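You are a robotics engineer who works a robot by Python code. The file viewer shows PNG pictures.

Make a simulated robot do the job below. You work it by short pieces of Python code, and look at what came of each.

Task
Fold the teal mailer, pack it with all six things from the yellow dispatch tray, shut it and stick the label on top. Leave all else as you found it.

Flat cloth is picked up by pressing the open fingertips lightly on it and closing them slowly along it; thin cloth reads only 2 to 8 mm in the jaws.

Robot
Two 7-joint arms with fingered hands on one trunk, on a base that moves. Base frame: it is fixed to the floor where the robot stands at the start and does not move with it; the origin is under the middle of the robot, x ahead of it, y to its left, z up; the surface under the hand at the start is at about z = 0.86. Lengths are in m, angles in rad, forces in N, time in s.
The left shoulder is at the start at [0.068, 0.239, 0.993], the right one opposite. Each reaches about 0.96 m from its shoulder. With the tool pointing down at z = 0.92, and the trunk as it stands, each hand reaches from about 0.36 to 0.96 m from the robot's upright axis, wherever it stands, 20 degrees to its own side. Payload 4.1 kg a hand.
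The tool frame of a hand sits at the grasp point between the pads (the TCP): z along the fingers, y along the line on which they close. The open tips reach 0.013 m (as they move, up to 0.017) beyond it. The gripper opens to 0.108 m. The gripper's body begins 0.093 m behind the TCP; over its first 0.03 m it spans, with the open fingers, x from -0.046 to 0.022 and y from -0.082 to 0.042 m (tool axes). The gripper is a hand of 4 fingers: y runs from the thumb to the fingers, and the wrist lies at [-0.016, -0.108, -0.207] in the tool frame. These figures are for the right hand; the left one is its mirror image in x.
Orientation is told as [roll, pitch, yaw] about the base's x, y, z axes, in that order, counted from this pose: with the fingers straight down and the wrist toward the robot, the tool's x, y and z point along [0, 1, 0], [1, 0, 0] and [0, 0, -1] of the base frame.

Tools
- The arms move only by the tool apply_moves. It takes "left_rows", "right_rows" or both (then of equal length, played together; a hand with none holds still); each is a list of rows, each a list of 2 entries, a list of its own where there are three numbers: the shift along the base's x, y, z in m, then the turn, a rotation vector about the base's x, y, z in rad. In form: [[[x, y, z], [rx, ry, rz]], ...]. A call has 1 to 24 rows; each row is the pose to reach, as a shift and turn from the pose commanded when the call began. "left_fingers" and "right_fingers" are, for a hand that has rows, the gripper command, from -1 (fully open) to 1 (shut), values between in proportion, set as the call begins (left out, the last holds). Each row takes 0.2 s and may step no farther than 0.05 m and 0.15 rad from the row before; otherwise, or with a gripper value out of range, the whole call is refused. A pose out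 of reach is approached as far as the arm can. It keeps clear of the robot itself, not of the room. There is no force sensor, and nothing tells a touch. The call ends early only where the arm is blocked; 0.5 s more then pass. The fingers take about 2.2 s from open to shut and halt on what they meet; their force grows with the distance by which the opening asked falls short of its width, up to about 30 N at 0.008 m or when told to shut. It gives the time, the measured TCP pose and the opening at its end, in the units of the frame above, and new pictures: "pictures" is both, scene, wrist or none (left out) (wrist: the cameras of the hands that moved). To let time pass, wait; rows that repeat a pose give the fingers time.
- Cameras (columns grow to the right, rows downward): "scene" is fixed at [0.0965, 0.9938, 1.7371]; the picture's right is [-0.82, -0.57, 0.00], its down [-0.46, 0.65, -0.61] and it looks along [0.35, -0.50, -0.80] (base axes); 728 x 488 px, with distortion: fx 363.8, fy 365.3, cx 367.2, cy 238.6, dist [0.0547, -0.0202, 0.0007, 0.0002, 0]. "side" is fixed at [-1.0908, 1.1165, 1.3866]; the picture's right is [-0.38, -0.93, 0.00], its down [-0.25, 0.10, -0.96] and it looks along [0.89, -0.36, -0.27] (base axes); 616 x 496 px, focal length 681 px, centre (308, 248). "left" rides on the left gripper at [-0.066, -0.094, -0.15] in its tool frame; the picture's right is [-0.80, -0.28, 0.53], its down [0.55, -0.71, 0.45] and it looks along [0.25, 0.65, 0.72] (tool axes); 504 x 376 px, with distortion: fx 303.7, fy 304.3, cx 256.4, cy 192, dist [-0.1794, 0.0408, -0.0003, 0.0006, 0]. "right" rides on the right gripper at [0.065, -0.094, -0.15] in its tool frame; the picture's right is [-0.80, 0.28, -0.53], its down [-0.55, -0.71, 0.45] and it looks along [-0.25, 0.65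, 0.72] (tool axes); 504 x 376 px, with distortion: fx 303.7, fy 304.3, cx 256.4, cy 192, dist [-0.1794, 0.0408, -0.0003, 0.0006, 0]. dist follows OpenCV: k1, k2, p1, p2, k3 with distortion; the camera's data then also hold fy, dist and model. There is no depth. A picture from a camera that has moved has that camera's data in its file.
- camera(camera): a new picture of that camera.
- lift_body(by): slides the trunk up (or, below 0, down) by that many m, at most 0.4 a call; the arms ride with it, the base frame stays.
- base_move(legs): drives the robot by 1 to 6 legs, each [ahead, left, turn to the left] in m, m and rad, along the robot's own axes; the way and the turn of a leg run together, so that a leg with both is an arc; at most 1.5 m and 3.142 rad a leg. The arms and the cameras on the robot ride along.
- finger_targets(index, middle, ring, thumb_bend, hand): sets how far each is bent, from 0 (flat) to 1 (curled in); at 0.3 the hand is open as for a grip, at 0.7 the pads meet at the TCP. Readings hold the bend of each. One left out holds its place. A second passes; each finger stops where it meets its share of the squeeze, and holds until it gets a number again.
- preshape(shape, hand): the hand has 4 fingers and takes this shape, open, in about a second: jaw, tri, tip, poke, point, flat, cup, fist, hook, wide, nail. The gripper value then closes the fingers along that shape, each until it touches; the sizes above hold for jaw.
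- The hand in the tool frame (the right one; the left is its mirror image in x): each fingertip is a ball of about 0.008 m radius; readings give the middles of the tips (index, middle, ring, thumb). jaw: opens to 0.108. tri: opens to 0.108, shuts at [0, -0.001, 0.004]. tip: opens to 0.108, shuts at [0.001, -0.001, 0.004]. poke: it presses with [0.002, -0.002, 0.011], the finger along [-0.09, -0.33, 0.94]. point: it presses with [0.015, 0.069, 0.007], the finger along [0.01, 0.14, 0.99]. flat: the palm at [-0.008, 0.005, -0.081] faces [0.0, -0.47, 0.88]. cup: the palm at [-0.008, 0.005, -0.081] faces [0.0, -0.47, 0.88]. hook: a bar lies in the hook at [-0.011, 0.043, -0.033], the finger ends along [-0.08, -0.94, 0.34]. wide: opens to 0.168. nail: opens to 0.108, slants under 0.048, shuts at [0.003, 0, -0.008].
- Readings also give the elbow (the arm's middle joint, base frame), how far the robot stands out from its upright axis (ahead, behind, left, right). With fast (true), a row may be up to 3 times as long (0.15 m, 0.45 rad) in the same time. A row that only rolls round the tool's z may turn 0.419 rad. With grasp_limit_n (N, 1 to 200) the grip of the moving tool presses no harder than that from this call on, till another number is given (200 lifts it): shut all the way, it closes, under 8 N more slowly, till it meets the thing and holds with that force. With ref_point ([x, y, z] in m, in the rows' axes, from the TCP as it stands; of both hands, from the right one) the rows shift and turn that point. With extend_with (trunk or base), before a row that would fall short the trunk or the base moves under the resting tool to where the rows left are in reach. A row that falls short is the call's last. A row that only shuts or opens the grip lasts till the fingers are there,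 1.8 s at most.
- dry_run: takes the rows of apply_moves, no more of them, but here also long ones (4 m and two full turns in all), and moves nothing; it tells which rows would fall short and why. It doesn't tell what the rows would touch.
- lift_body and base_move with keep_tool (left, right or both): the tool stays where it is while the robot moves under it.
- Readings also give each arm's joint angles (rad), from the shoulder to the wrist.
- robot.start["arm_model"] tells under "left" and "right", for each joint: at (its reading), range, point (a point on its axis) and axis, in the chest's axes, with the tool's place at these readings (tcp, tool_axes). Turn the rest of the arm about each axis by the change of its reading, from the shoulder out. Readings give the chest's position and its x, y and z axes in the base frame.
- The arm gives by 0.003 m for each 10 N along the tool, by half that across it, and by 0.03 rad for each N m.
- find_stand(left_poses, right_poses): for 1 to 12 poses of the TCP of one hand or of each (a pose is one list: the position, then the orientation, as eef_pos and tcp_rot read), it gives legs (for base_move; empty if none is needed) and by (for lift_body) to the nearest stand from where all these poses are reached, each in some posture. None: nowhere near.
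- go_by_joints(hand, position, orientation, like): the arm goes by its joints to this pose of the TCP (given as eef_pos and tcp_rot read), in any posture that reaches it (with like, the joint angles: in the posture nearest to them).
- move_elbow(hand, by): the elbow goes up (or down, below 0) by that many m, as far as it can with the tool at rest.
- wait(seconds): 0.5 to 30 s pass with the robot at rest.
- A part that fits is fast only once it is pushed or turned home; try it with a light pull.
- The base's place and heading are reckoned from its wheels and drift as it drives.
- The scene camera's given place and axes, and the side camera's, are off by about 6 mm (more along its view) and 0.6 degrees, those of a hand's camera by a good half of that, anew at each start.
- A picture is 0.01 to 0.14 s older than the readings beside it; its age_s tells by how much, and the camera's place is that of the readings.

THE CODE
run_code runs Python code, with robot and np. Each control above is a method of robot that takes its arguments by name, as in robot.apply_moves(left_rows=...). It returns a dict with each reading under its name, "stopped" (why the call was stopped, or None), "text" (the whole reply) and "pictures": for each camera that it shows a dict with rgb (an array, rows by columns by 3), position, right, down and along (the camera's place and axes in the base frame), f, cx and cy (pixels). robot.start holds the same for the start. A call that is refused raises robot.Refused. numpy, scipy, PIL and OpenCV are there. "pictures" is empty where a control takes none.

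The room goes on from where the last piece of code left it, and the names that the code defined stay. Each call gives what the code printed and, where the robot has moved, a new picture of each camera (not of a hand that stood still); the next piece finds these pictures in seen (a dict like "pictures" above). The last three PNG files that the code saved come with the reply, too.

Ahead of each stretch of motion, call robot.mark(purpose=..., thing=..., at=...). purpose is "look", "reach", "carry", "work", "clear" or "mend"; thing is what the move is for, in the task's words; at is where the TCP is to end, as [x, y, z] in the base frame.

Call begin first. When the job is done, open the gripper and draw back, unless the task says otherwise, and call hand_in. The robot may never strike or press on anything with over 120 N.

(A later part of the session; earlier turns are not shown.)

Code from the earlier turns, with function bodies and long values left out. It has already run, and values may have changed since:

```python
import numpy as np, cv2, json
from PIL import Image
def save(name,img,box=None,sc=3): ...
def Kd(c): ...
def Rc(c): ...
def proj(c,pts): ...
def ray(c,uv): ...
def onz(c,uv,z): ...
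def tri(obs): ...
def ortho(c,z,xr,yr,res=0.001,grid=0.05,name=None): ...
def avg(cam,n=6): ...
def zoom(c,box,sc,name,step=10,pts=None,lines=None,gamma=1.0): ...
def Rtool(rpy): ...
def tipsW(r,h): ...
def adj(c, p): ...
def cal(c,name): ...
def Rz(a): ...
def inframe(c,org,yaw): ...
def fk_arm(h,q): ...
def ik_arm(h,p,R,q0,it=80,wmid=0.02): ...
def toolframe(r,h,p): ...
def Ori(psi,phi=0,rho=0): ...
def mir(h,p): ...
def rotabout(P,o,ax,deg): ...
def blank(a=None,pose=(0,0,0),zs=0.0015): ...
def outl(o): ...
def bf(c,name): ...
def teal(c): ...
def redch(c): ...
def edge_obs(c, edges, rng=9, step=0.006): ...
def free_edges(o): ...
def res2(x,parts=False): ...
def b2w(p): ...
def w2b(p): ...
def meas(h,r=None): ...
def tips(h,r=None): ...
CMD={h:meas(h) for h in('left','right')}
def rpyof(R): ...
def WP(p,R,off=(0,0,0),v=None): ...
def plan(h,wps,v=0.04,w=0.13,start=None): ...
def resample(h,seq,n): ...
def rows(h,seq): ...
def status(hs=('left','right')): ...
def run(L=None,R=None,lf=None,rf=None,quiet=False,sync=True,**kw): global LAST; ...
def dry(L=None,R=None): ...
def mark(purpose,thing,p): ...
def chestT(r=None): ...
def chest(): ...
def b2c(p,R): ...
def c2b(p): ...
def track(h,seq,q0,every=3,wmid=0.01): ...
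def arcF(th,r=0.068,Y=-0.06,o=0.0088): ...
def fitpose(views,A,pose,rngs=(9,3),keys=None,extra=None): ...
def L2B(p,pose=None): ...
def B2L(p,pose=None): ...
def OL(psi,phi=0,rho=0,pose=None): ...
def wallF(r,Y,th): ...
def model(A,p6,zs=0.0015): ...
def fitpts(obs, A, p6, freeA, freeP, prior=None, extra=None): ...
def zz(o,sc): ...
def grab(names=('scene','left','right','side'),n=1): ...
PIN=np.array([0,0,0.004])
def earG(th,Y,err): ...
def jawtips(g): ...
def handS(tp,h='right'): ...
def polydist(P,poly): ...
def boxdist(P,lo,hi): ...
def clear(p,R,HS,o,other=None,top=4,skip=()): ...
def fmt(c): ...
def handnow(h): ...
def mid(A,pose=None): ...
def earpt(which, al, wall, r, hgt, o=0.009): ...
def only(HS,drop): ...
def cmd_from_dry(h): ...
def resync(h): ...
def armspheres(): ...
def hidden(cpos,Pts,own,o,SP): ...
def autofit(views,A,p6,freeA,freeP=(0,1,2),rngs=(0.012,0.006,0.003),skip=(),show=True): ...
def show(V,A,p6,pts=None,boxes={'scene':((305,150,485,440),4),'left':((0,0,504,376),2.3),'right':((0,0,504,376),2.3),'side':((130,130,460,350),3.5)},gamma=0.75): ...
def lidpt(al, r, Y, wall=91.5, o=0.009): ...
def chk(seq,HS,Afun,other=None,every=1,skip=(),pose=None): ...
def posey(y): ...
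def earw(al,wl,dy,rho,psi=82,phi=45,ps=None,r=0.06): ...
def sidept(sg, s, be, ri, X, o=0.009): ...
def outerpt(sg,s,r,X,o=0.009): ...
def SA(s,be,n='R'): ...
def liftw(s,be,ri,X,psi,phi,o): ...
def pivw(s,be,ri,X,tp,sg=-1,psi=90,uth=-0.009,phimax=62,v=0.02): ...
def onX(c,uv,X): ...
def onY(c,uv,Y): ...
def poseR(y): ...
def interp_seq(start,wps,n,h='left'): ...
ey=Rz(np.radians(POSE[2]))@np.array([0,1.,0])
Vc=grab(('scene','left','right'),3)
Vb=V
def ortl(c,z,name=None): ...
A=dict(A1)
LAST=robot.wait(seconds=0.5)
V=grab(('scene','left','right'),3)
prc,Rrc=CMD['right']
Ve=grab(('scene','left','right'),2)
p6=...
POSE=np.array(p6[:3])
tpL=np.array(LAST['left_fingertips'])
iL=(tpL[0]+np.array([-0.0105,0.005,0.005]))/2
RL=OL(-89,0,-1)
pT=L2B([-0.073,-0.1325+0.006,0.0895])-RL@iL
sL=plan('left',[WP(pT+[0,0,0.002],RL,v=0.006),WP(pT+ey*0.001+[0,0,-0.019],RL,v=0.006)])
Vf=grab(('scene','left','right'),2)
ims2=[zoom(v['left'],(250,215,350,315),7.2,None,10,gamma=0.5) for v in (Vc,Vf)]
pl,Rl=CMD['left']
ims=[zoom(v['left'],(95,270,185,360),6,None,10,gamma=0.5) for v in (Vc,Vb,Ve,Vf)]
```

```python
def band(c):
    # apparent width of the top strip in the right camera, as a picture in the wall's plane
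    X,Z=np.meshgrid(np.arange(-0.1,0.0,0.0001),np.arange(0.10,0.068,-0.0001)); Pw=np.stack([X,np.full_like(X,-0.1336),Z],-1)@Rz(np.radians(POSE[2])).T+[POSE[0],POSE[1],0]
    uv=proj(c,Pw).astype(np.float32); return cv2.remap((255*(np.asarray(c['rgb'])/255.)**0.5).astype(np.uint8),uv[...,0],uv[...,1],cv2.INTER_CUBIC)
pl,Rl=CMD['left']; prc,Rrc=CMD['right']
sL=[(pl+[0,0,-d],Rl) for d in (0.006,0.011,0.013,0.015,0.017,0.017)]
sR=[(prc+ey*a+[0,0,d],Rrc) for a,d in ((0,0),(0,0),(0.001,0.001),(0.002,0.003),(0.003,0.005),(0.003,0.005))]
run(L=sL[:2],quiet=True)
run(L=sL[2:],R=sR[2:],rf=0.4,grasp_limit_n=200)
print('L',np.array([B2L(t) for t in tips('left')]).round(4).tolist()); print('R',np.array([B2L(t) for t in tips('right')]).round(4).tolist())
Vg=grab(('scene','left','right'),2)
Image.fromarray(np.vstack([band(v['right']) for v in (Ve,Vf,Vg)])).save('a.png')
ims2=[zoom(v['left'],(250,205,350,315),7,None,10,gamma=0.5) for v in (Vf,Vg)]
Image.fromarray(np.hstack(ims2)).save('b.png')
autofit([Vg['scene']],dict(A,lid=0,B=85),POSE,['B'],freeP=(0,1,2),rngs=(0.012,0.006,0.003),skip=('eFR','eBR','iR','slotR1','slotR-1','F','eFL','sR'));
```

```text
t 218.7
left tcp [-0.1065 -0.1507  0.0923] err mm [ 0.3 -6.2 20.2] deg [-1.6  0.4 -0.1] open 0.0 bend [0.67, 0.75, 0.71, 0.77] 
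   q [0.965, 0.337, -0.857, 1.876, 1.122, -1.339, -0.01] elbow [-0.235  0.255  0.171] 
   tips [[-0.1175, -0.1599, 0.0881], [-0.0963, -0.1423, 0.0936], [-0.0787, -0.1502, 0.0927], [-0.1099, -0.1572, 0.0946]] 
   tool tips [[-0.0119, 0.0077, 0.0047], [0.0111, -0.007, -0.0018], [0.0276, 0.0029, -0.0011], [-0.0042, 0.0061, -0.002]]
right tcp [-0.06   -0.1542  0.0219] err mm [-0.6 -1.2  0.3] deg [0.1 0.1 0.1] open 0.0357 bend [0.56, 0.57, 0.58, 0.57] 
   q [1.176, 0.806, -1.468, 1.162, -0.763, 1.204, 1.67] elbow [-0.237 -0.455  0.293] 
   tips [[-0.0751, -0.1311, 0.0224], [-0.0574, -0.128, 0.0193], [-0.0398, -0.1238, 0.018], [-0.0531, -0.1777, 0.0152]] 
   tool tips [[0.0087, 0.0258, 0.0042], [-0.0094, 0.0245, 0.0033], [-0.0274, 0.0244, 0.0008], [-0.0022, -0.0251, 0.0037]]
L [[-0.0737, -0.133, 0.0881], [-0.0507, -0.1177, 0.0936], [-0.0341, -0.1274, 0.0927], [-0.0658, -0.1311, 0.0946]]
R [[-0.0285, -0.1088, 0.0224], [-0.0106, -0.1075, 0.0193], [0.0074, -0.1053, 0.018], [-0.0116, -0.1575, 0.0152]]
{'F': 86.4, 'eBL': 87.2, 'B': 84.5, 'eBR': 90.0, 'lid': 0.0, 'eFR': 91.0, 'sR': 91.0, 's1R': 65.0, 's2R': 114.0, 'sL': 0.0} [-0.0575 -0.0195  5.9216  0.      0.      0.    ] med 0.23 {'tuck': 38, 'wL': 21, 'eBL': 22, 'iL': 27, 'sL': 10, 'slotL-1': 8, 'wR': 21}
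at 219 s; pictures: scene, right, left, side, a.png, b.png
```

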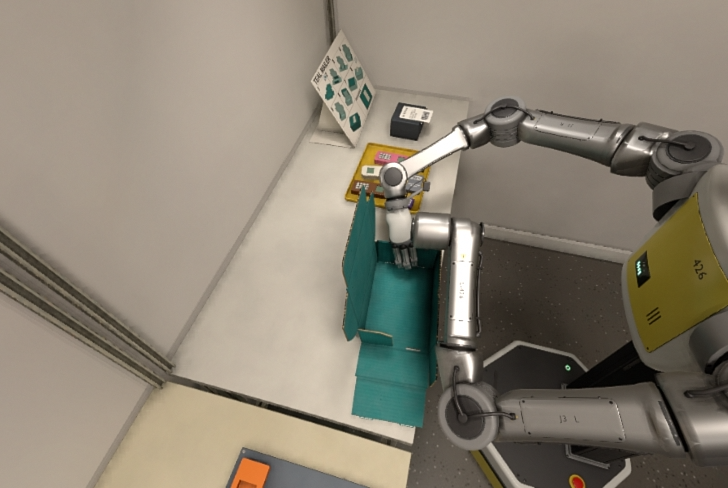

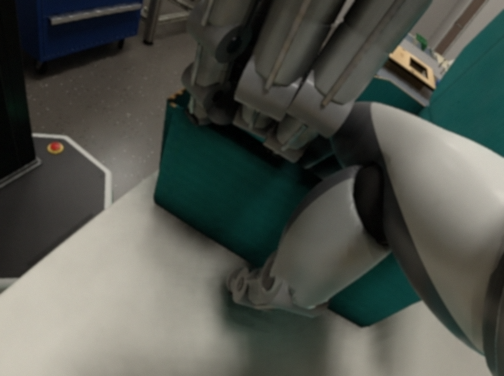

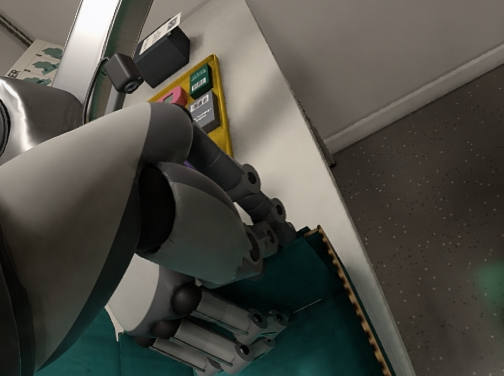

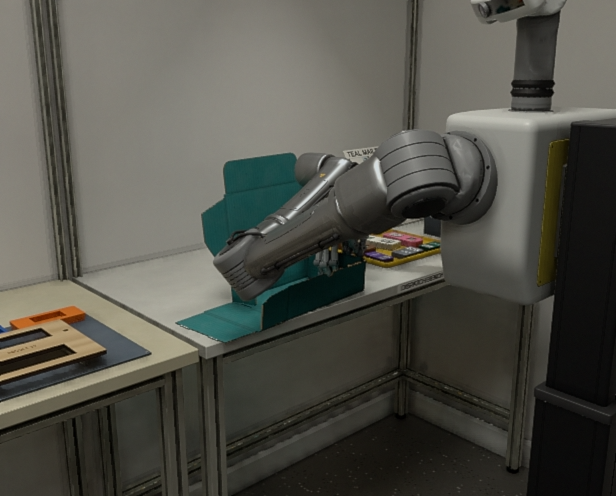

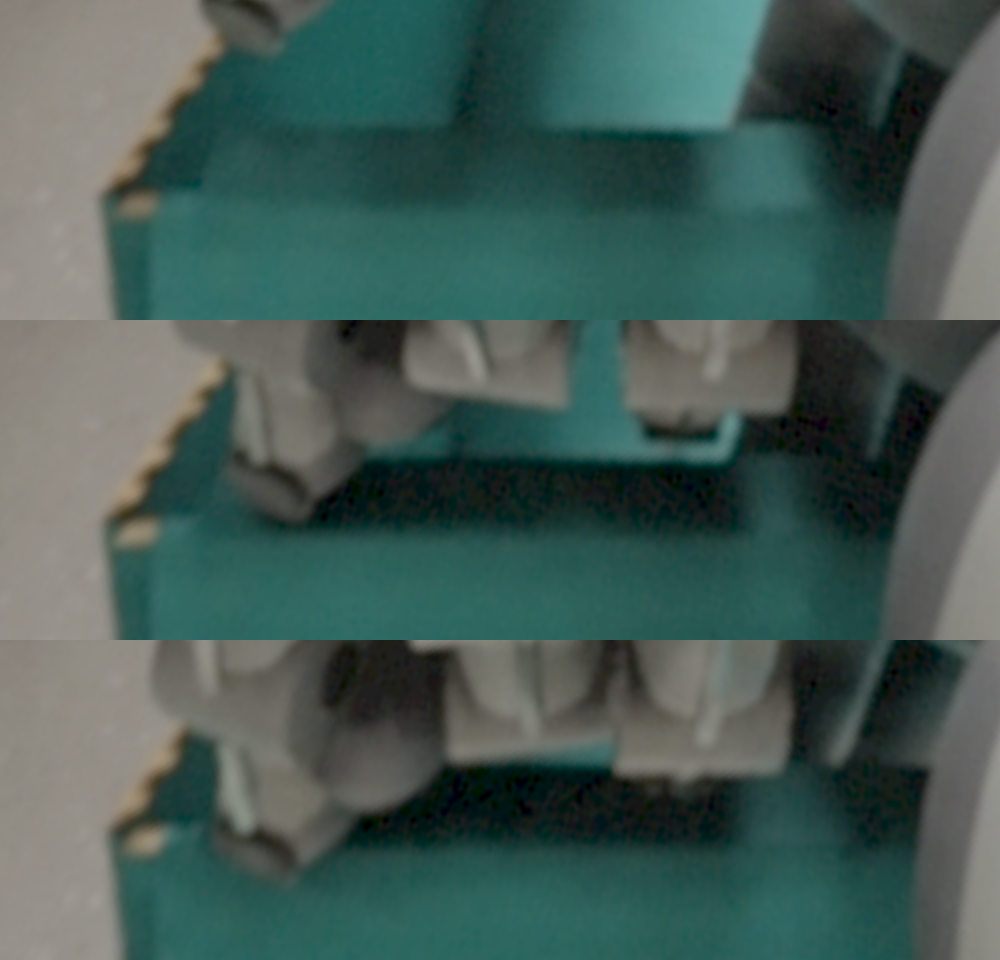

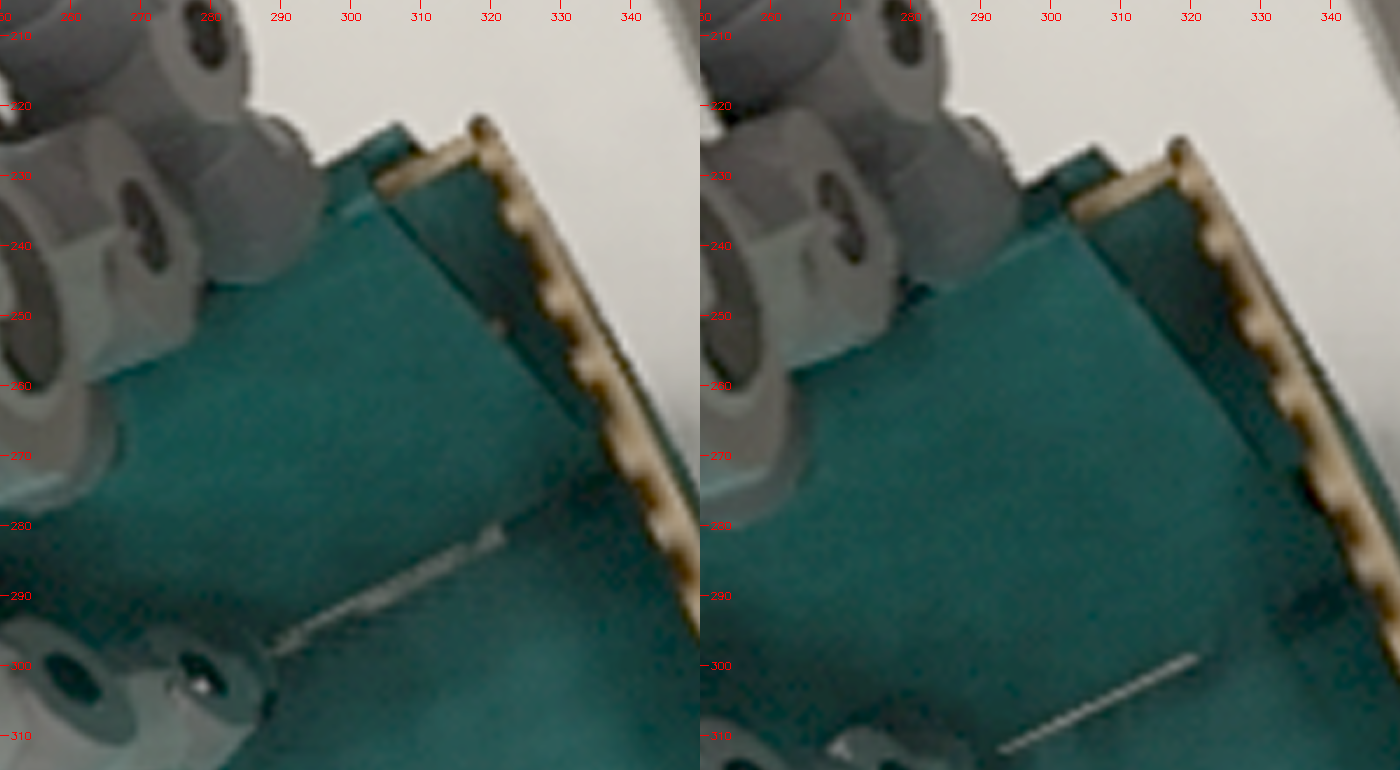

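```python
pl,Rl=CMD['left']
POSE=np.array([-0.0578,-0.0198,6.0]); A.update(B=84.3,lid=0)
HL=handnow('left'); G4=0.72; T4=jawtips(G4); HS4=handS(T4); HSn=handS(np.array(LAST['right_fingertips']))
def palm(p,R,y=0.01):
    return [B2L(p+R@np.array([x,y,-0.081+0.534*(y-0.005)])).round(4) for x in (-0.04,-0.03,-0.008)]
for X,rho,phi,Z in ((-0.046,31,7,0.041),(-0.05,31,7,0.041),(-0.046,28,7,0.038),(-0.054,34,7,0.043)):
    R=OL(91,phi,rho); p=L2B([X,-0.1325+0.004,Z])
    print(X,rho,'palm',palm(p,R),'tips',np.array([B2L(p+R@t) for t in T4]).round(3).tolist())
    print('   ',fmt(clear(p,R,HS4,mid(dict(A,B=88.5)),HL,top=12,skip=('eFR','eBR'))))
    p0,R0_=CMD['right']; s=plan('right',[WP(p,R)]); print('   path',[fmt([c for c in clear(a,b,HSn,{'wR':mid(A)['wR']},HL,top=5) if c[1]=='hand']) for a,b in s])
    print('   ',robot.dry_run(right_rows=rows('right',s))['text'][:200])
```

```text
-0.046 31 palm [array([ 0.0285, -0.1229,  0.0884]), array([ 0.02  , -0.1237,  0.0935]), array([ 0.0012, -0.1254,  0.1048])] tips [[-0.056, -0.113, 0.044], [-0.04, -0.112, 0.034], [-0.023, -0.111, 0.029], [-0.047, -0.144, 0.036]]
    hand/thB:-1 iR/idxT:3 sR/thT:4 wR/wrist:7 base/ringT:19 table/ringT:21 F/idxT:22 lid/palm:34 B/palm:42 tuck/wrist:87 tray/wrist:121 eBL/midP:210
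   path ['hand/palm:7', 'hand/thB:4', 'hand/thB:1']
    every row is in reach
right fingertips at the last pose, as now bent (base frame): [[0.289, 0.453, 0.905], [0.303, 0.46, 0.896], [0.318, 0.467, 0.89], [0.321, 0.413, 0.894]]
-0.05 31 palm [array([ 0.0245, -0.1229,  0.0884]), array([ 0.016 , -0.1237,  0.0935]), array([-0.0028, -0.1254,  0.1048])] tips [[-0.06, -0.113, 0.044], [-0.044, -0.112, 0.034], [-0.027, -0.111, 0.029], [-0.051, -0.144, 0.036]]
    hand/thB:-3 iR/idxT:3 sR/thT:4 wR/wrist:8 F/idxT:18 base/ringT:19 table/ringT:21 lid/palm:38 B/palm:46 tuck/wrist:87 tray/wrist:121 eBL/midP:211
   path ['hand/palm:5', 'hand/thB:1', 'hand/thB:-2']
    every row is in reach
right fingertips at the last pose, as now bent (base frame): [[0.285, 0.451, 0.905], [0.3, 0.458, 0.896], [0.315, 0.466, 0.89], [0.317, 0.411, 0.894]]
-0.046 28 palm [array([ 0.026 , -0.1235,  0.0892]), array([ 0.0172, -0.1242,  0.0939]), array([-0.0022, -0.1258,  0.1041])] tips [[-0.056, -0.113, 0.04], [-0.039, -0.112, 0.032], [-0.022, -0.111, 0.027], [-0.047, -0.144, 0.033]]
    hand/thB:-3 sR/thT:3 iR/idxT:3 wR/wrist:10 base/ringT:17 table/ringT:19 F/idxT:22 lid/palm:38 B/palm:46 tuck/wrist:88 tray/wrist:123 eBL/midP:211
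   path ['hand/palm:5', 'hand/thB:2', 'hand/thB:-2']
    every row is in reach
right fingertips at the last pose, as now bent (base frame): [[0.289, 0.453, 0.902], [0.304, 0.46, 0.893], [0.319, 0.468, 0.888], [0.321, 0.413, 0.891]]
-0.054 34 palm [array([ 0.0229, -0.1224,  0.0865]), array([ 0.0146, -0.1232,  0.092 ]), array([-0.0036, -0.1251,  0.1042])] tips [[-0.064, -0.114, 0.046], [-0.048, -0.112, 0.036], [-0.031, -0.11, 0.029], [-0.055, -0.144, 0.038]]
    hand/thB:-3 iR/idxT:3 sR/thT:4 wR/wrist:6 F/idxT:15 base/ringT:20 table/ringT:21 lid/palm:38 B/palm:45 tuck/wrist:87 tray/wrist:117 eBL/midP:211
   path ['hand/thB:6', 'hand/thB:1', 'hand/thB:-2']
    every row is in reach
right fingertips at the last pose, as now bent (base frame): [[0.282, 0.449, 0.908], [0.296, 0.456, 0.897], [0.31, 0.464, 0.891], [0.313, 0.409, 0.896]]
at 219 s; pictures: scene, side
```

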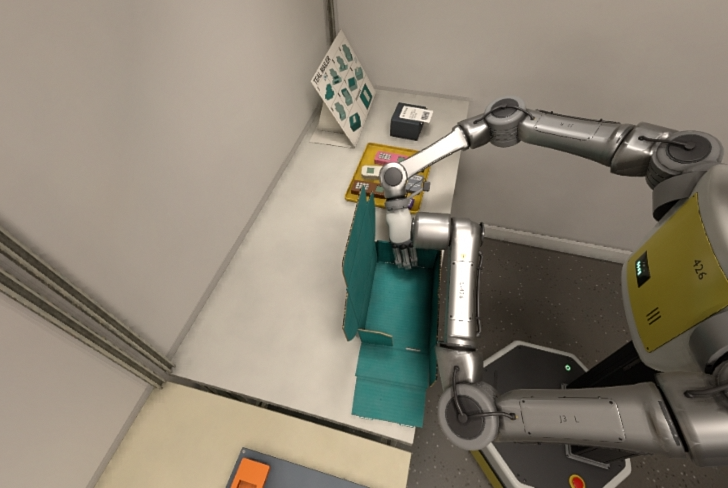

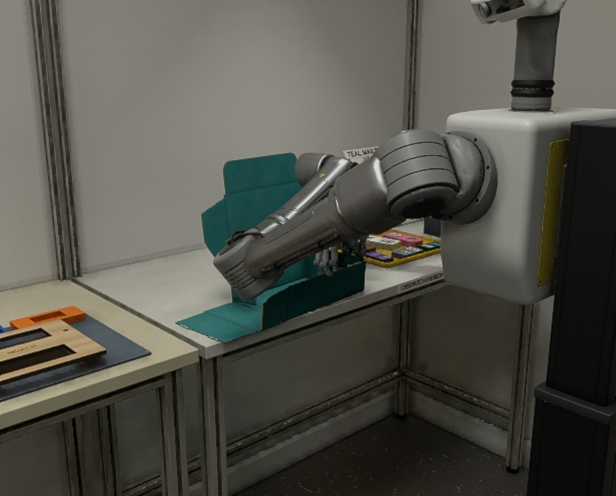

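```python
RP=OL(91,9,31); pP=L2B([-0.039,-0.1325+0.004,0.041])
print(fmt(clear(pP,RP,HS4,mid(dict(A,B=88.5)),HL,top=8,skip=('eFR','eBR'))),palm(pP,RP))
sR=plan('right',[WP(pP,RP,v=0.008)],w=0.08)
pl,Rl=CMD['left']
mark('mend','right wall of the mailer (grip anew, palm over its top)',pP)
run(L=[(pl+[0,0,0.007],Rl),(pl+[0,0,0.013],Rl)]+[(pl+[0,0,0.013],Rl)]*(len(sR)-2),R=sR,rf=G4)
print('R',np.array([B2L(t) for t in tips('right')]).round(4).tolist())
V=grab(('scene','left','right'),2)
A1,p6=autofit(list(V.values()),A,POSE,['F','B','eBL'],freeP=(0,1,2),rngs=(0.008,0.005,0.003),skip=('eFR','eBR','iR','slotR1','slotR-1'))
zoom(V['right'],(100,0,504,376),2.6,'a.png',20,gamma=0.6); zoom(V['left'],(60,180,400,376),3.4,'b.png',20,gamma=0.6);
```

```text
iR/idxT:3 sR/thT:3 wR/wrist:5 hand/thB:6 base/ringT:20 table/ringT:21 lid/palm:28 F/idxT:29 [array([ 0.0356, -0.1246,  0.0885]), array([ 0.027 , -0.1256,  0.0936]), array([ 0.0082, -0.1277,  0.1048])]
t 220.4
left tcp [-0.1042 -0.1462  0.0882] err mm [ 2.5 -1.7  3.1] deg [-0.1  0.  -0.1] open 0.0 bend [0.64, 0.74, 0.73, 0.76] 
   q [0.97, 0.342, -0.867, 1.89, 1.108, -1.354, 0.0] elbow [-0.236  0.256  0.175] 
   tips [[-0.1163, -0.1555, 0.0824], [-0.0945, -0.1374, 0.0888], [-0.0777, -0.1406, 0.0894], [-0.1072, -0.1537, 0.0893]] 
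   tool tips [[-0.013, 0.0078, 0.006], [0.0107, -0.0075, -0.0008], [0.0269, -0.0023, -0.0017], [-0.0039, 0.0071, -0.001]]
right tcp [-0.0819 -0.1504  0.0374] err mm [ 1.3  1.3 -3.6] deg [-0.3  0.3  0. ] open 0.0158 bend [0.66, 0.66, 0.67, 0.67] 
   q [1.176, 0.738, -1.503, 1.031, -0.611, 1.421, 1.827] elbow [-0.224 -0.435  0.279] 
   tips [[-0.0919, -0.1364, 0.0411], [-0.0767, -0.1351, 0.0319], [-0.0605, -0.1315, 0.0269], [-0.0825, -0.1556, 0.0379]] 
   tool tips [[0.0077, 0.0155, 0.0031], [-0.01, 0.0136, 0.0029], [-0.0268, 0.0144, -0.0013], [0.0017, -0.0049, -0.0004]]
R [[-0.0461, -0.1124, 0.0411], [-0.0308, -0.1127, 0.0319], [-0.0143, -0.1108, 0.0269], [-0.0388, -0.1324, 0.0379]]
{'F': 78.1, 'eBL': 86.3, 'B': 84.5, 'eBR': 90.0, 'lid': 0.0, 'eFR': 91.0, 'sR': 91.0, 's1R': 65.0, 's2R': 114.0, 'sL': 0.0} [-0.0599 -0.0144  4.8792  0.      0.      0.    ] med 0.27 {'tuck': 38, 'wL': 35, 'eBL': 22, 'eFL': 6, 'iL': 27, 'sL': 12, 'slotL-1': 8, 'wR': 21, 'sR': 12}
at 220 s; pictures: scene, right, left, side, a.png, b.png
```

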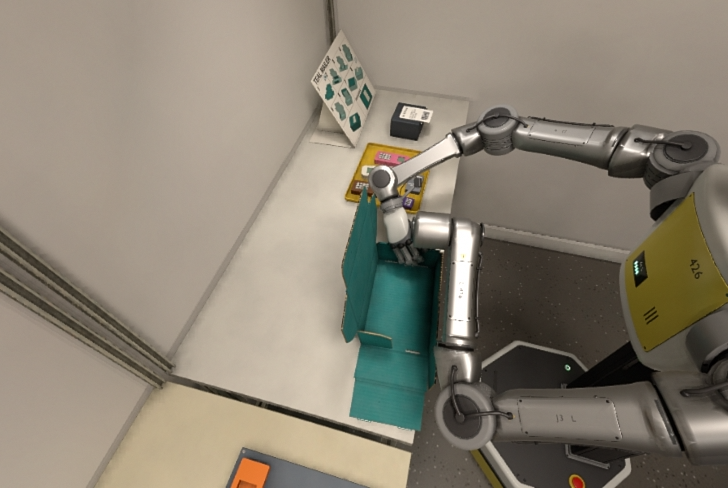

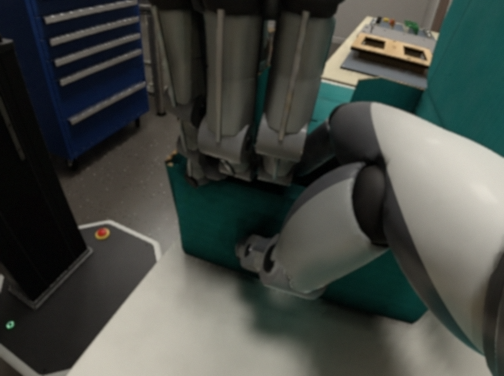

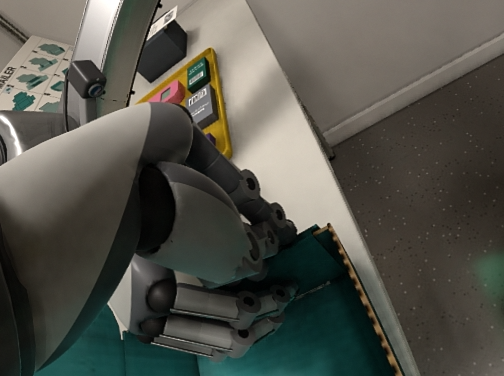

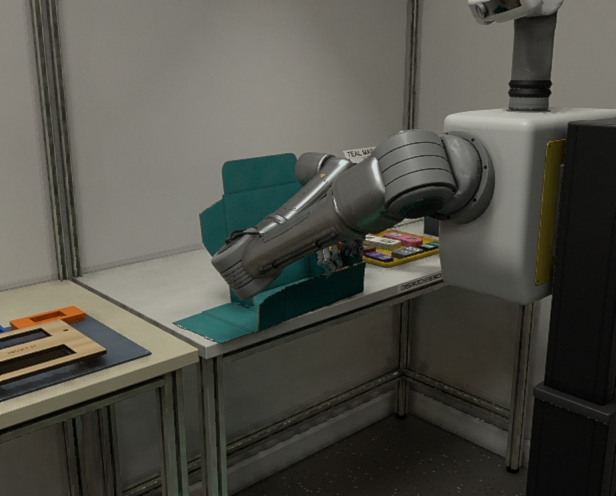

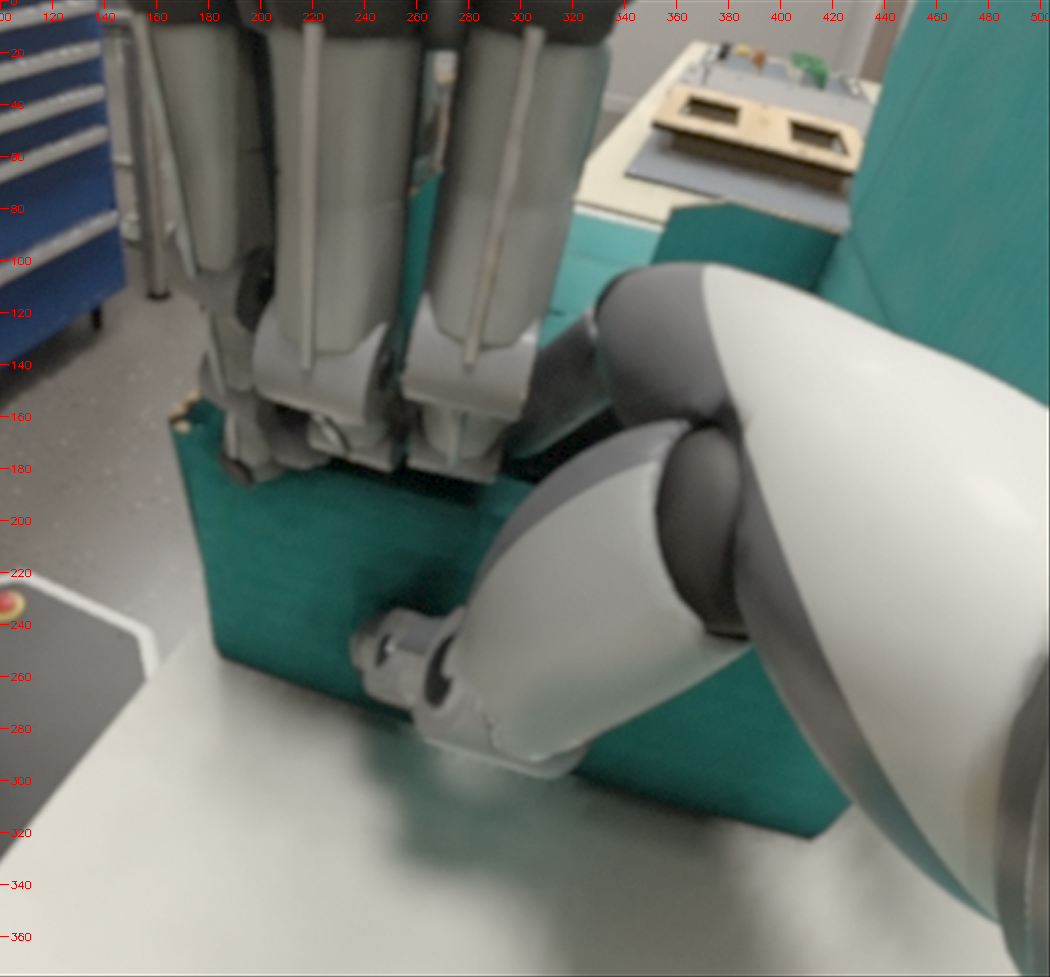

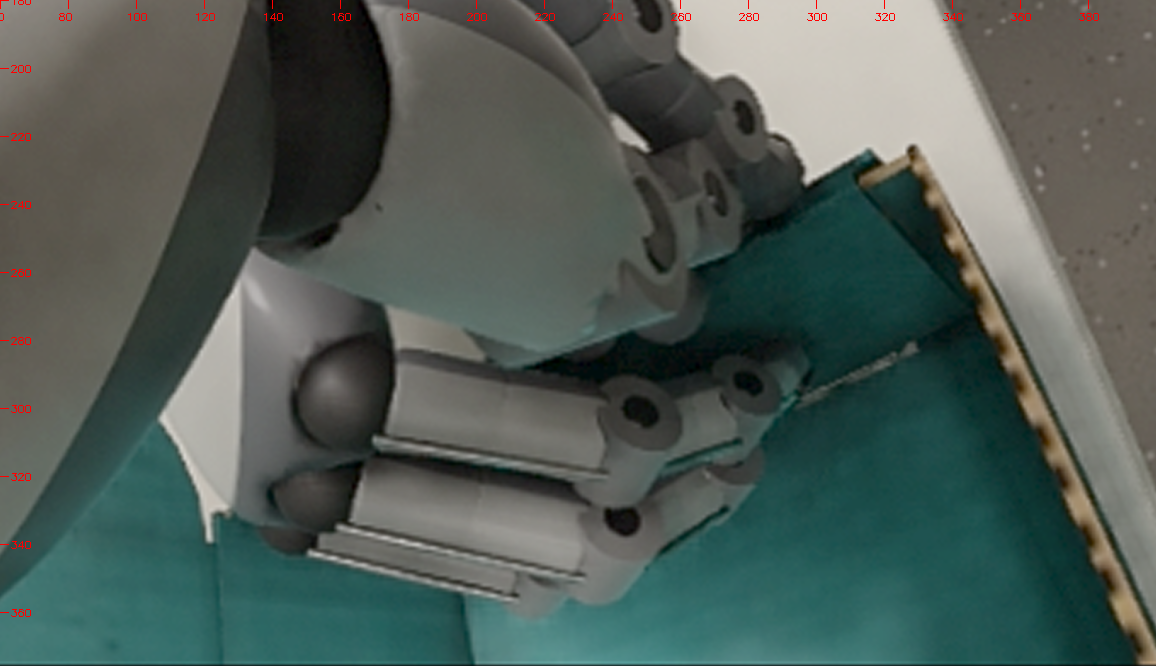

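```python
A=dict(A1); A['F']=86.4; POSE=np.array(p6[:3]); HR=handnow('right')
pl,Rl=meas('left'); G5=0.25; T5=jawtips(G5); HS5=handS(T5,'left')
eP=earpt('BL',A['eBL'],A['B'],0.054,0.036,0.0); RE=OL(-90+(90-A['eBL'])*-1*-1-3,0,30); print(eP)
RE=OL(-93,0,30)
wps=[WP(CMD['left'][0]+[-0.003,0.002,0.022],CMD['left'][1],v=0.012),WP(L2B([-0.06,-0.07,0.135]),OL(-90,0,8)),WP(L2B([-0.01,0.08,0.125]),OL(-92,0,24)),WP(L2B(eP+[-0.012,0,0.06]),RE),WP(L2B(eP),RE,PIN,v=0.025)]
sL=plan('left',wps); print(len(sL)); chk(sL[2:],HS5,A,HR); dry(L=sL)
```

```text
[0.034  0.133  0.0417]
13
0 [-0.112 -0.116  0.121] hand/ringT:12 iR/idxT:26 sR/idxT:29 eFR/idxT:32 F/idxT:35
1 [-0.114 -0.089  0.135] hand/ringT:18 iR/idxT:47 F/idxT:47 sR/idxT:52 eFR/idxT:53
2 [-0.105 -0.051  0.132] hand/ringM:34 F/idxT:51 iR/idxT:71 sR/idxT:77 eFR/idxT:77
3 [-0.095 -0.012  0.13 ] F/idxT:57 hand/midP:58 lid/ringT:97 iR/midM:98 sR/midP:104
4 [-0.086  0.026  0.128] F/idxT:65 eBL/thT:83 lid/ringT:85 hand/midP:86 eFL/thD:95
5 [-0.077  0.064  0.125] eBL/thT:55 lid/ringT:74 F/idxT:74 B/ringT:87 eFL/thP:88
6 [-0.063  0.092  0.113] eBL/thT:33 lid/ringT:58 B/ringT:69 wL/ringT:71 F/idxM:80
7 [-0.049  0.12   0.102] eBL/idxT:28 lid/ringT:42 wL/ringT:45 B/ringT:51 base/idxT:85
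8 [-0.046  0.12   0.083] eBL/thT:19 lid/ringT:37 B/ringT:38 wL/ringT:40 base/idxT:66
9 [-0.043  0.121  0.064] eBL/thD:19 B/ringT:31 lid/ringT:32 wL/ringT:36 base/idxT:47
10 [-0.039  0.121  0.045] eBL/thP:18 B/ringT:26 base/idxT:28 table/idxT:30 lid/ringM:33
every row is in reach
left fingertips at the last pose, as now bent (base frame): [[0.258, 0.699, 0.893], [0.268, 0.719, 0.91], [0.283, 0.72, 0.919], [0.261, 0.702, 0.904]]
at 220 s; pictures: scene, side
```

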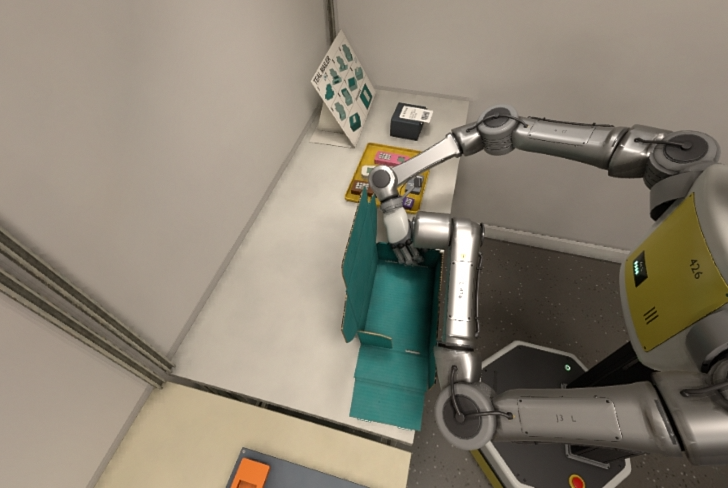

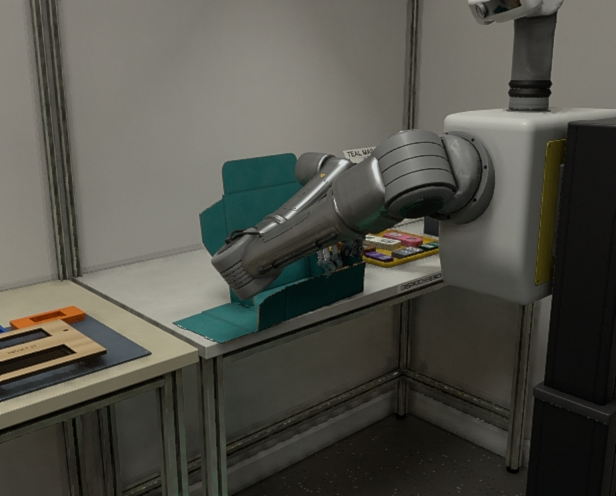

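```python
prc,Rrc=CMD['right']
mark('reach','back left ear of the mailer (to hold the back wall upright)',sL[-1][0])
run(L=sL[:2],R=[(prc+[0,0,-0.003],Rrc),(prc+[0,0,-0.004],Rrc)],quiet=True)
run(L=sL[2:],lf=G5); status(('right',))
V=grab(('scene','left','right'),3)
A1,p6=autofit(list(V.values()),A,POSE,['F','B','eBL'],freeP=(0,1,2),rngs=(0.008,0.005,0.003),skip=('eFR','eBR','iR','slotR1','slotR-1'))
zoom(V['left'],(120,0,300,150),6,'a.png',10,gamma=0.55); zoom(V['right'],(140,100,440,340),3.5,'b.png',20,gamma=0.6); Vh=V
```

```text
t 225.8
left tcp [-0.0391  0.121   0.0457] err mm [0.3 0.1 0.5] deg [0.1 0.3 0.1] open 0.0405 bend [0.55, 0.55, 0.55, 0.55] 
   q [0.571, 0.866, -0.691, 2.143, 0.972, -1.025, -0.62] elbow [-0.368  0.464  0.159] 
   tips [[-0.0438, 0.0933, 0.0373], [-0.0272, 0.0927, 0.0467], [-0.0136, 0.0924, 0.0584], [-0.0362, 0.1509, 0.0436]] 
   tool tips [[-0.009, 0.0276, 0.0044], [0.01, 0.0287, 0.0045], [0.0276, 0.0294, 0.0011], [0.0024, -0.0297, 0.0038]]
right tcp [-0.0834 -0.1506  0.0361] err mm [-0.2  1.  -0.9] deg [-0.2  0.3  0.1] open 0.0152 bend [0.62, 0.64, 0.66, 0.65] 
   q [1.175, 0.74, -1.501, 1.035, -0.611, 1.421, 1.824] elbow [-0.228 -0.433  0.28 ] 
   tips [[-0.0942, -0.1339, 0.0394], [-0.0798, -0.1335, 0.0293], [-0.0623, -0.1316, 0.0248], [-0.0829, -0.1647, 0.0312]] 
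   tool tips [[0.0077, 0.0182, 0.0041], [-0.0096, 0.0153, 0.005], [-0.0269, 0.0144, -0.0004], [-0.0003, -0.0146, 0.0029]]
{'F': 87.2, 'eBL': 86.2, 'B': 84.2, 'eBR': 90.0, 'lid': 0.0, 'eFR': 91.0, 'sR': 91.0, 's1R': 65.0, 's2R': 114.0, 'sL': 0.0} [-0.0601 -0.0218  3.9913  0.      0.      0.    ] med 0.23 {'F': 54, 'tuck': 37, 'wL': 41, 'eBL': 19, 'eFL': 7, 'iL': 27, 'sL': 15, 'slotL1': 4, 'slotL-1': 8, 'wR': 37, 'sR': 17}
at 226 s; pictures: scene, left, side, a.png, b.png
```

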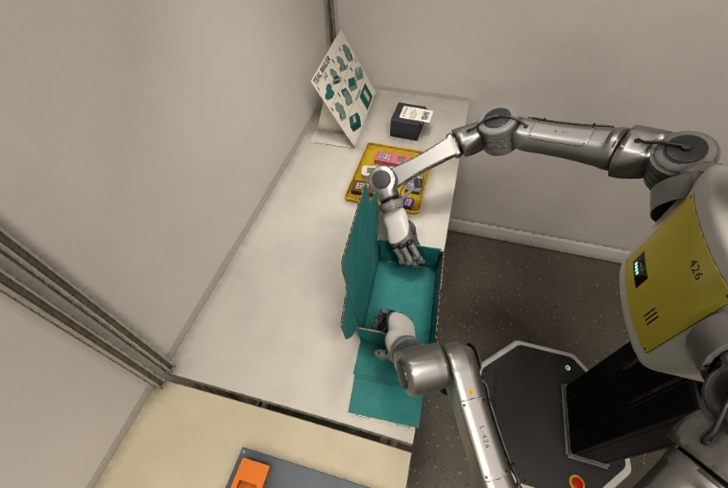

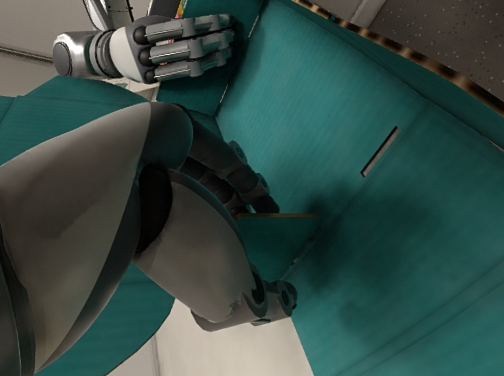

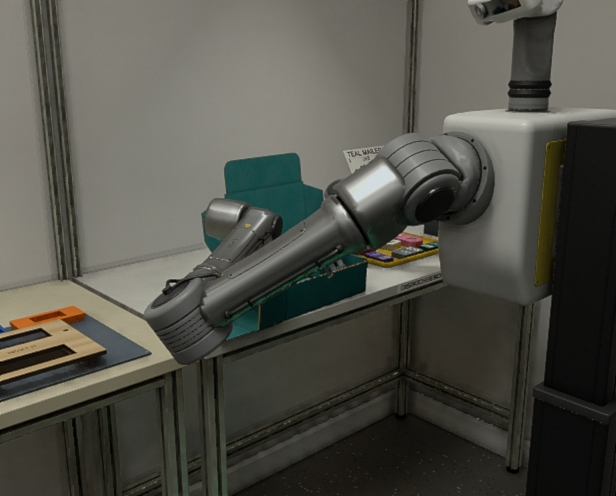

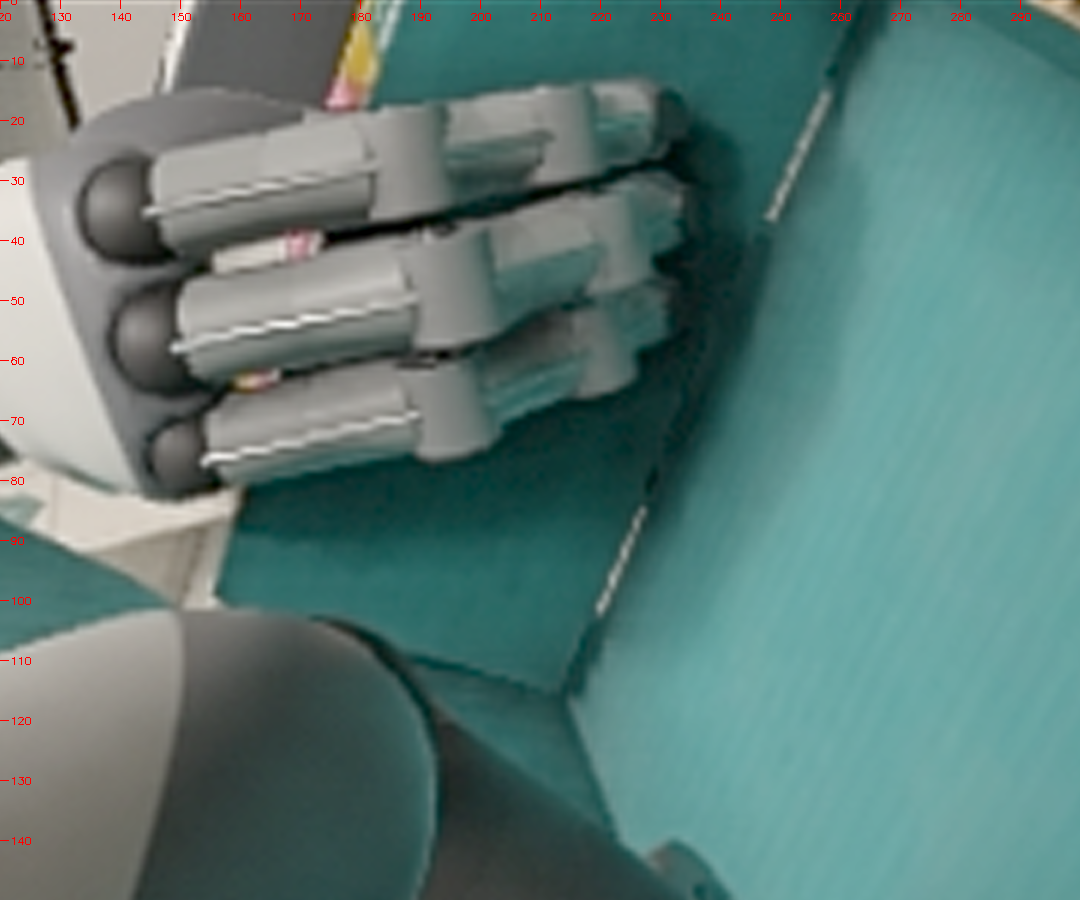

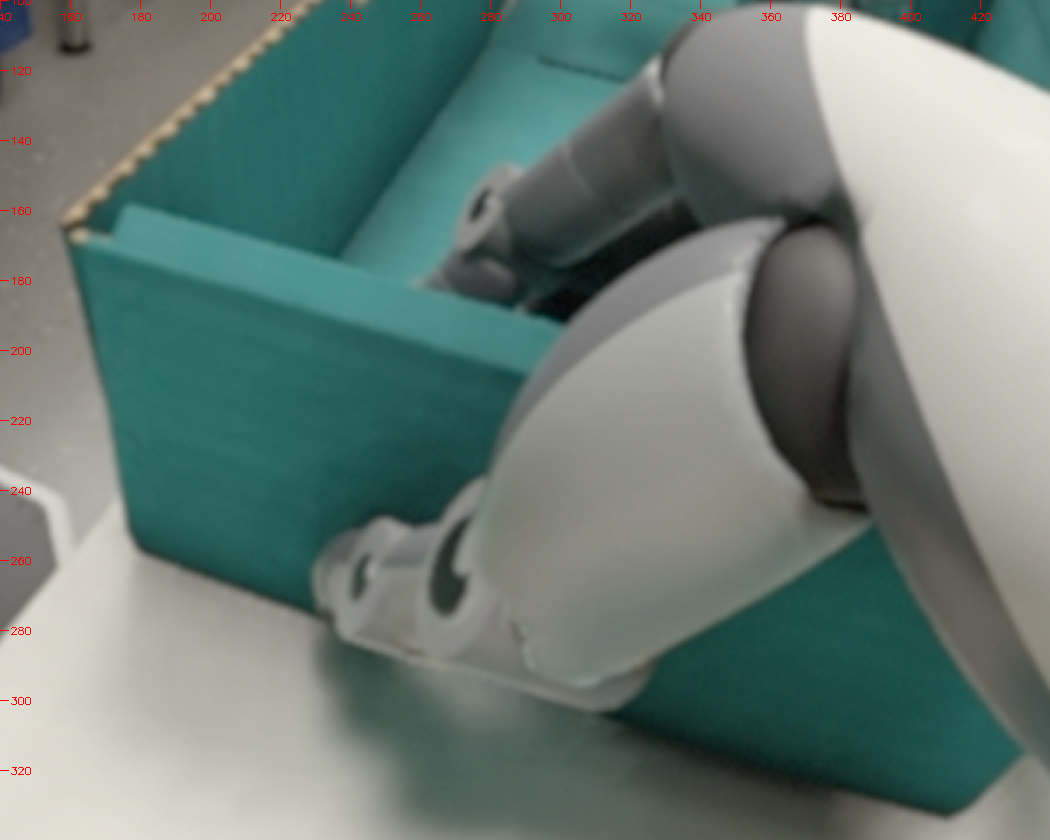

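```python
import inspect
A=dict(A1); POSE=np.array(p6[:3]); print(A,POSE,p6)
status()
V=grab(['scene','side','left','right'],3)
from PIL import Image
Image.fromarray(V['scene']['rgb']).save('/tmp/s.png'); Image.fromarray(V['left']['rgb']).resize((1008,752)).save('/tmp/l.png'); Image.fromarray(V['right']['rgb']).resize((1008,752)).save('/tmp/r.png')
```

```text
{'F': np.float64(87.20171354526805), 'eBL': np.float64(86.15526197121031), 'B': np.float64(84.2039214451606), 'eBR': 90, 'lid': 0, 'eFR': 91, 'sR': 91, 's1R': 65, 's2R': 114, 'sL': 0} [-0.0601 -0.0218  3.9913] [-0.0601 -0.0218  3.9913  0.      0.      0.    ]
left tcp [-0.0391  0.121   0.0457] err mm [0.3 0.1 0.5] deg [0.1 0.3 0.1] open 0.0405 bend [0.55, 0.55, 0.55, 0.55] 
   q [0.571, 0.866, -0.691, 2.143, 0.972, -1.025, -0.62] elbow [-0.368  0.464  0.159] 
   tips [[-0.0438, 0.0933, 0.0373], [-0.0272, 0.0927, 0.0467], [-0.0136, 0.0924, 0.0584], [-0.0362, 0.1509, 0.0436]] 
   tool tips [[-0.009, 0.0276, 0.0044], [0.01, 0.0287, 0.0045], [0.0276, 0.0294, 0.0011], [0.0024, -0.0297, 0.0038]]
right tcp [-0.0834 -0.1506  0.0361] err mm [-0.2  1.  -0.9] deg [-0.2  0.3  0.1] open 0.0152 bend [0.62, 0.64, 0.66, 0.65] 
   q [1.175, 0.74, -1.501, 1.035, -0.611, 1.421, 1.824] elbow [-0.228 -0.433  0.28 ] 
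   tips [[-0.0942, -0.1339, 0.0394], [-0.0798, -0.1335, 0.0293], [-0.0623, -0.1316, 0.0248], [-0.0829, -0.1647, 0.0312]] 
   tool tips [[0.0077, 0.0182, 0.0041], [-0.0096, 0.0153, 0.005], [-0.0269, 0.0144, -0.0004], [-0.0003, -0.0146, 0.0029]]
at 226 s; pictures: s.png, l.png, r.png
```

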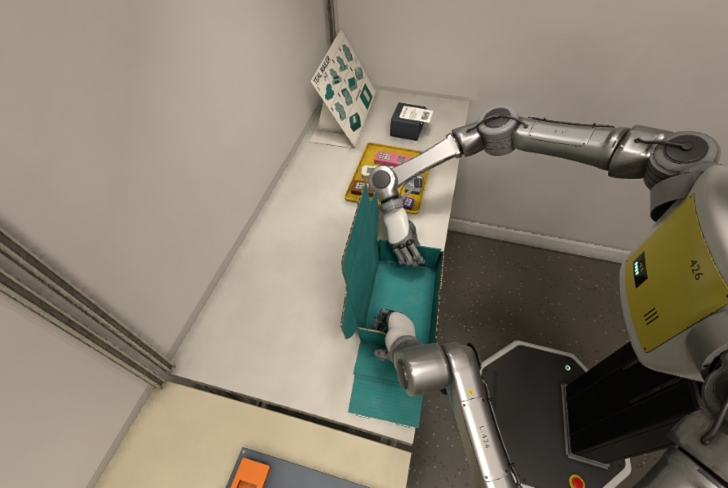

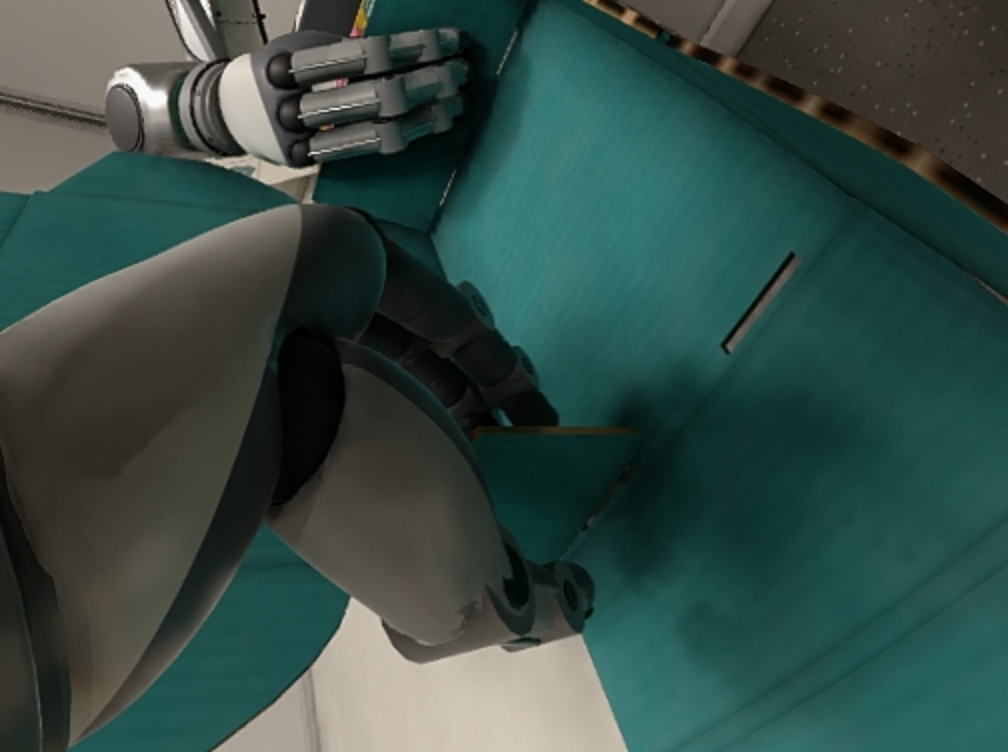

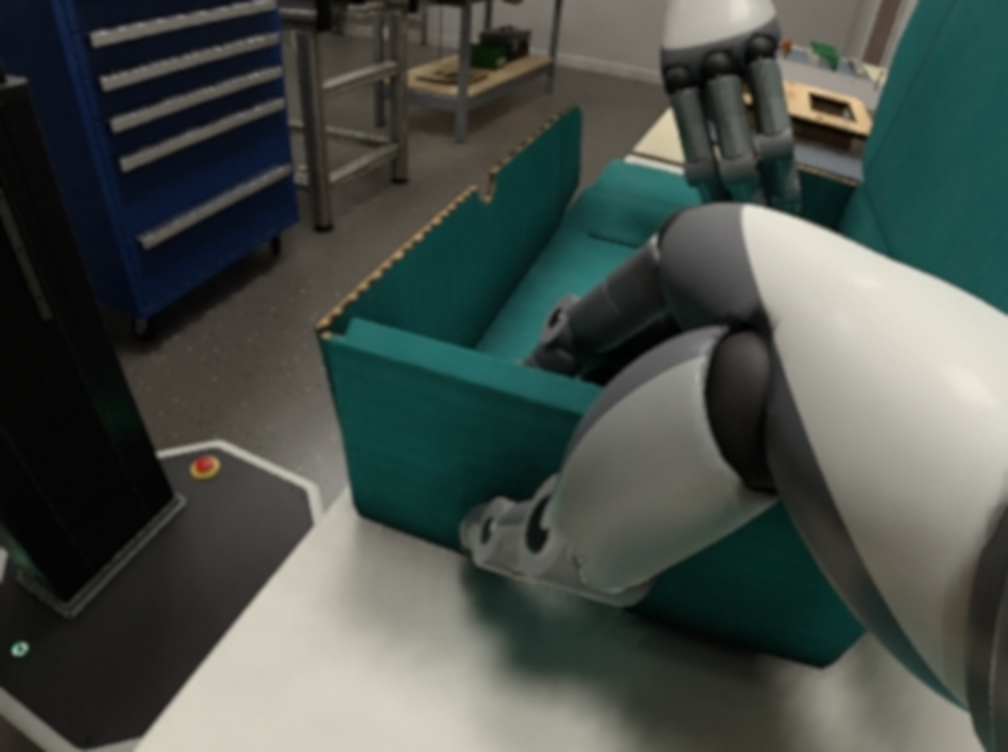

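```python
zoom(V['left'],(120,0,300,150),6,'/tmp/z1.png',gamma=0.7)
zoom(V['right'],(130,130,330,280),5,'/tmp/z2.png',gamma=0.7)
zoom(V['side'],(130,130,460,350),3.5,'/tmp/z3.png',gamma=0.7)
```

```text
at 226 s; pictures: z1.png, z2.png, z3.png
```

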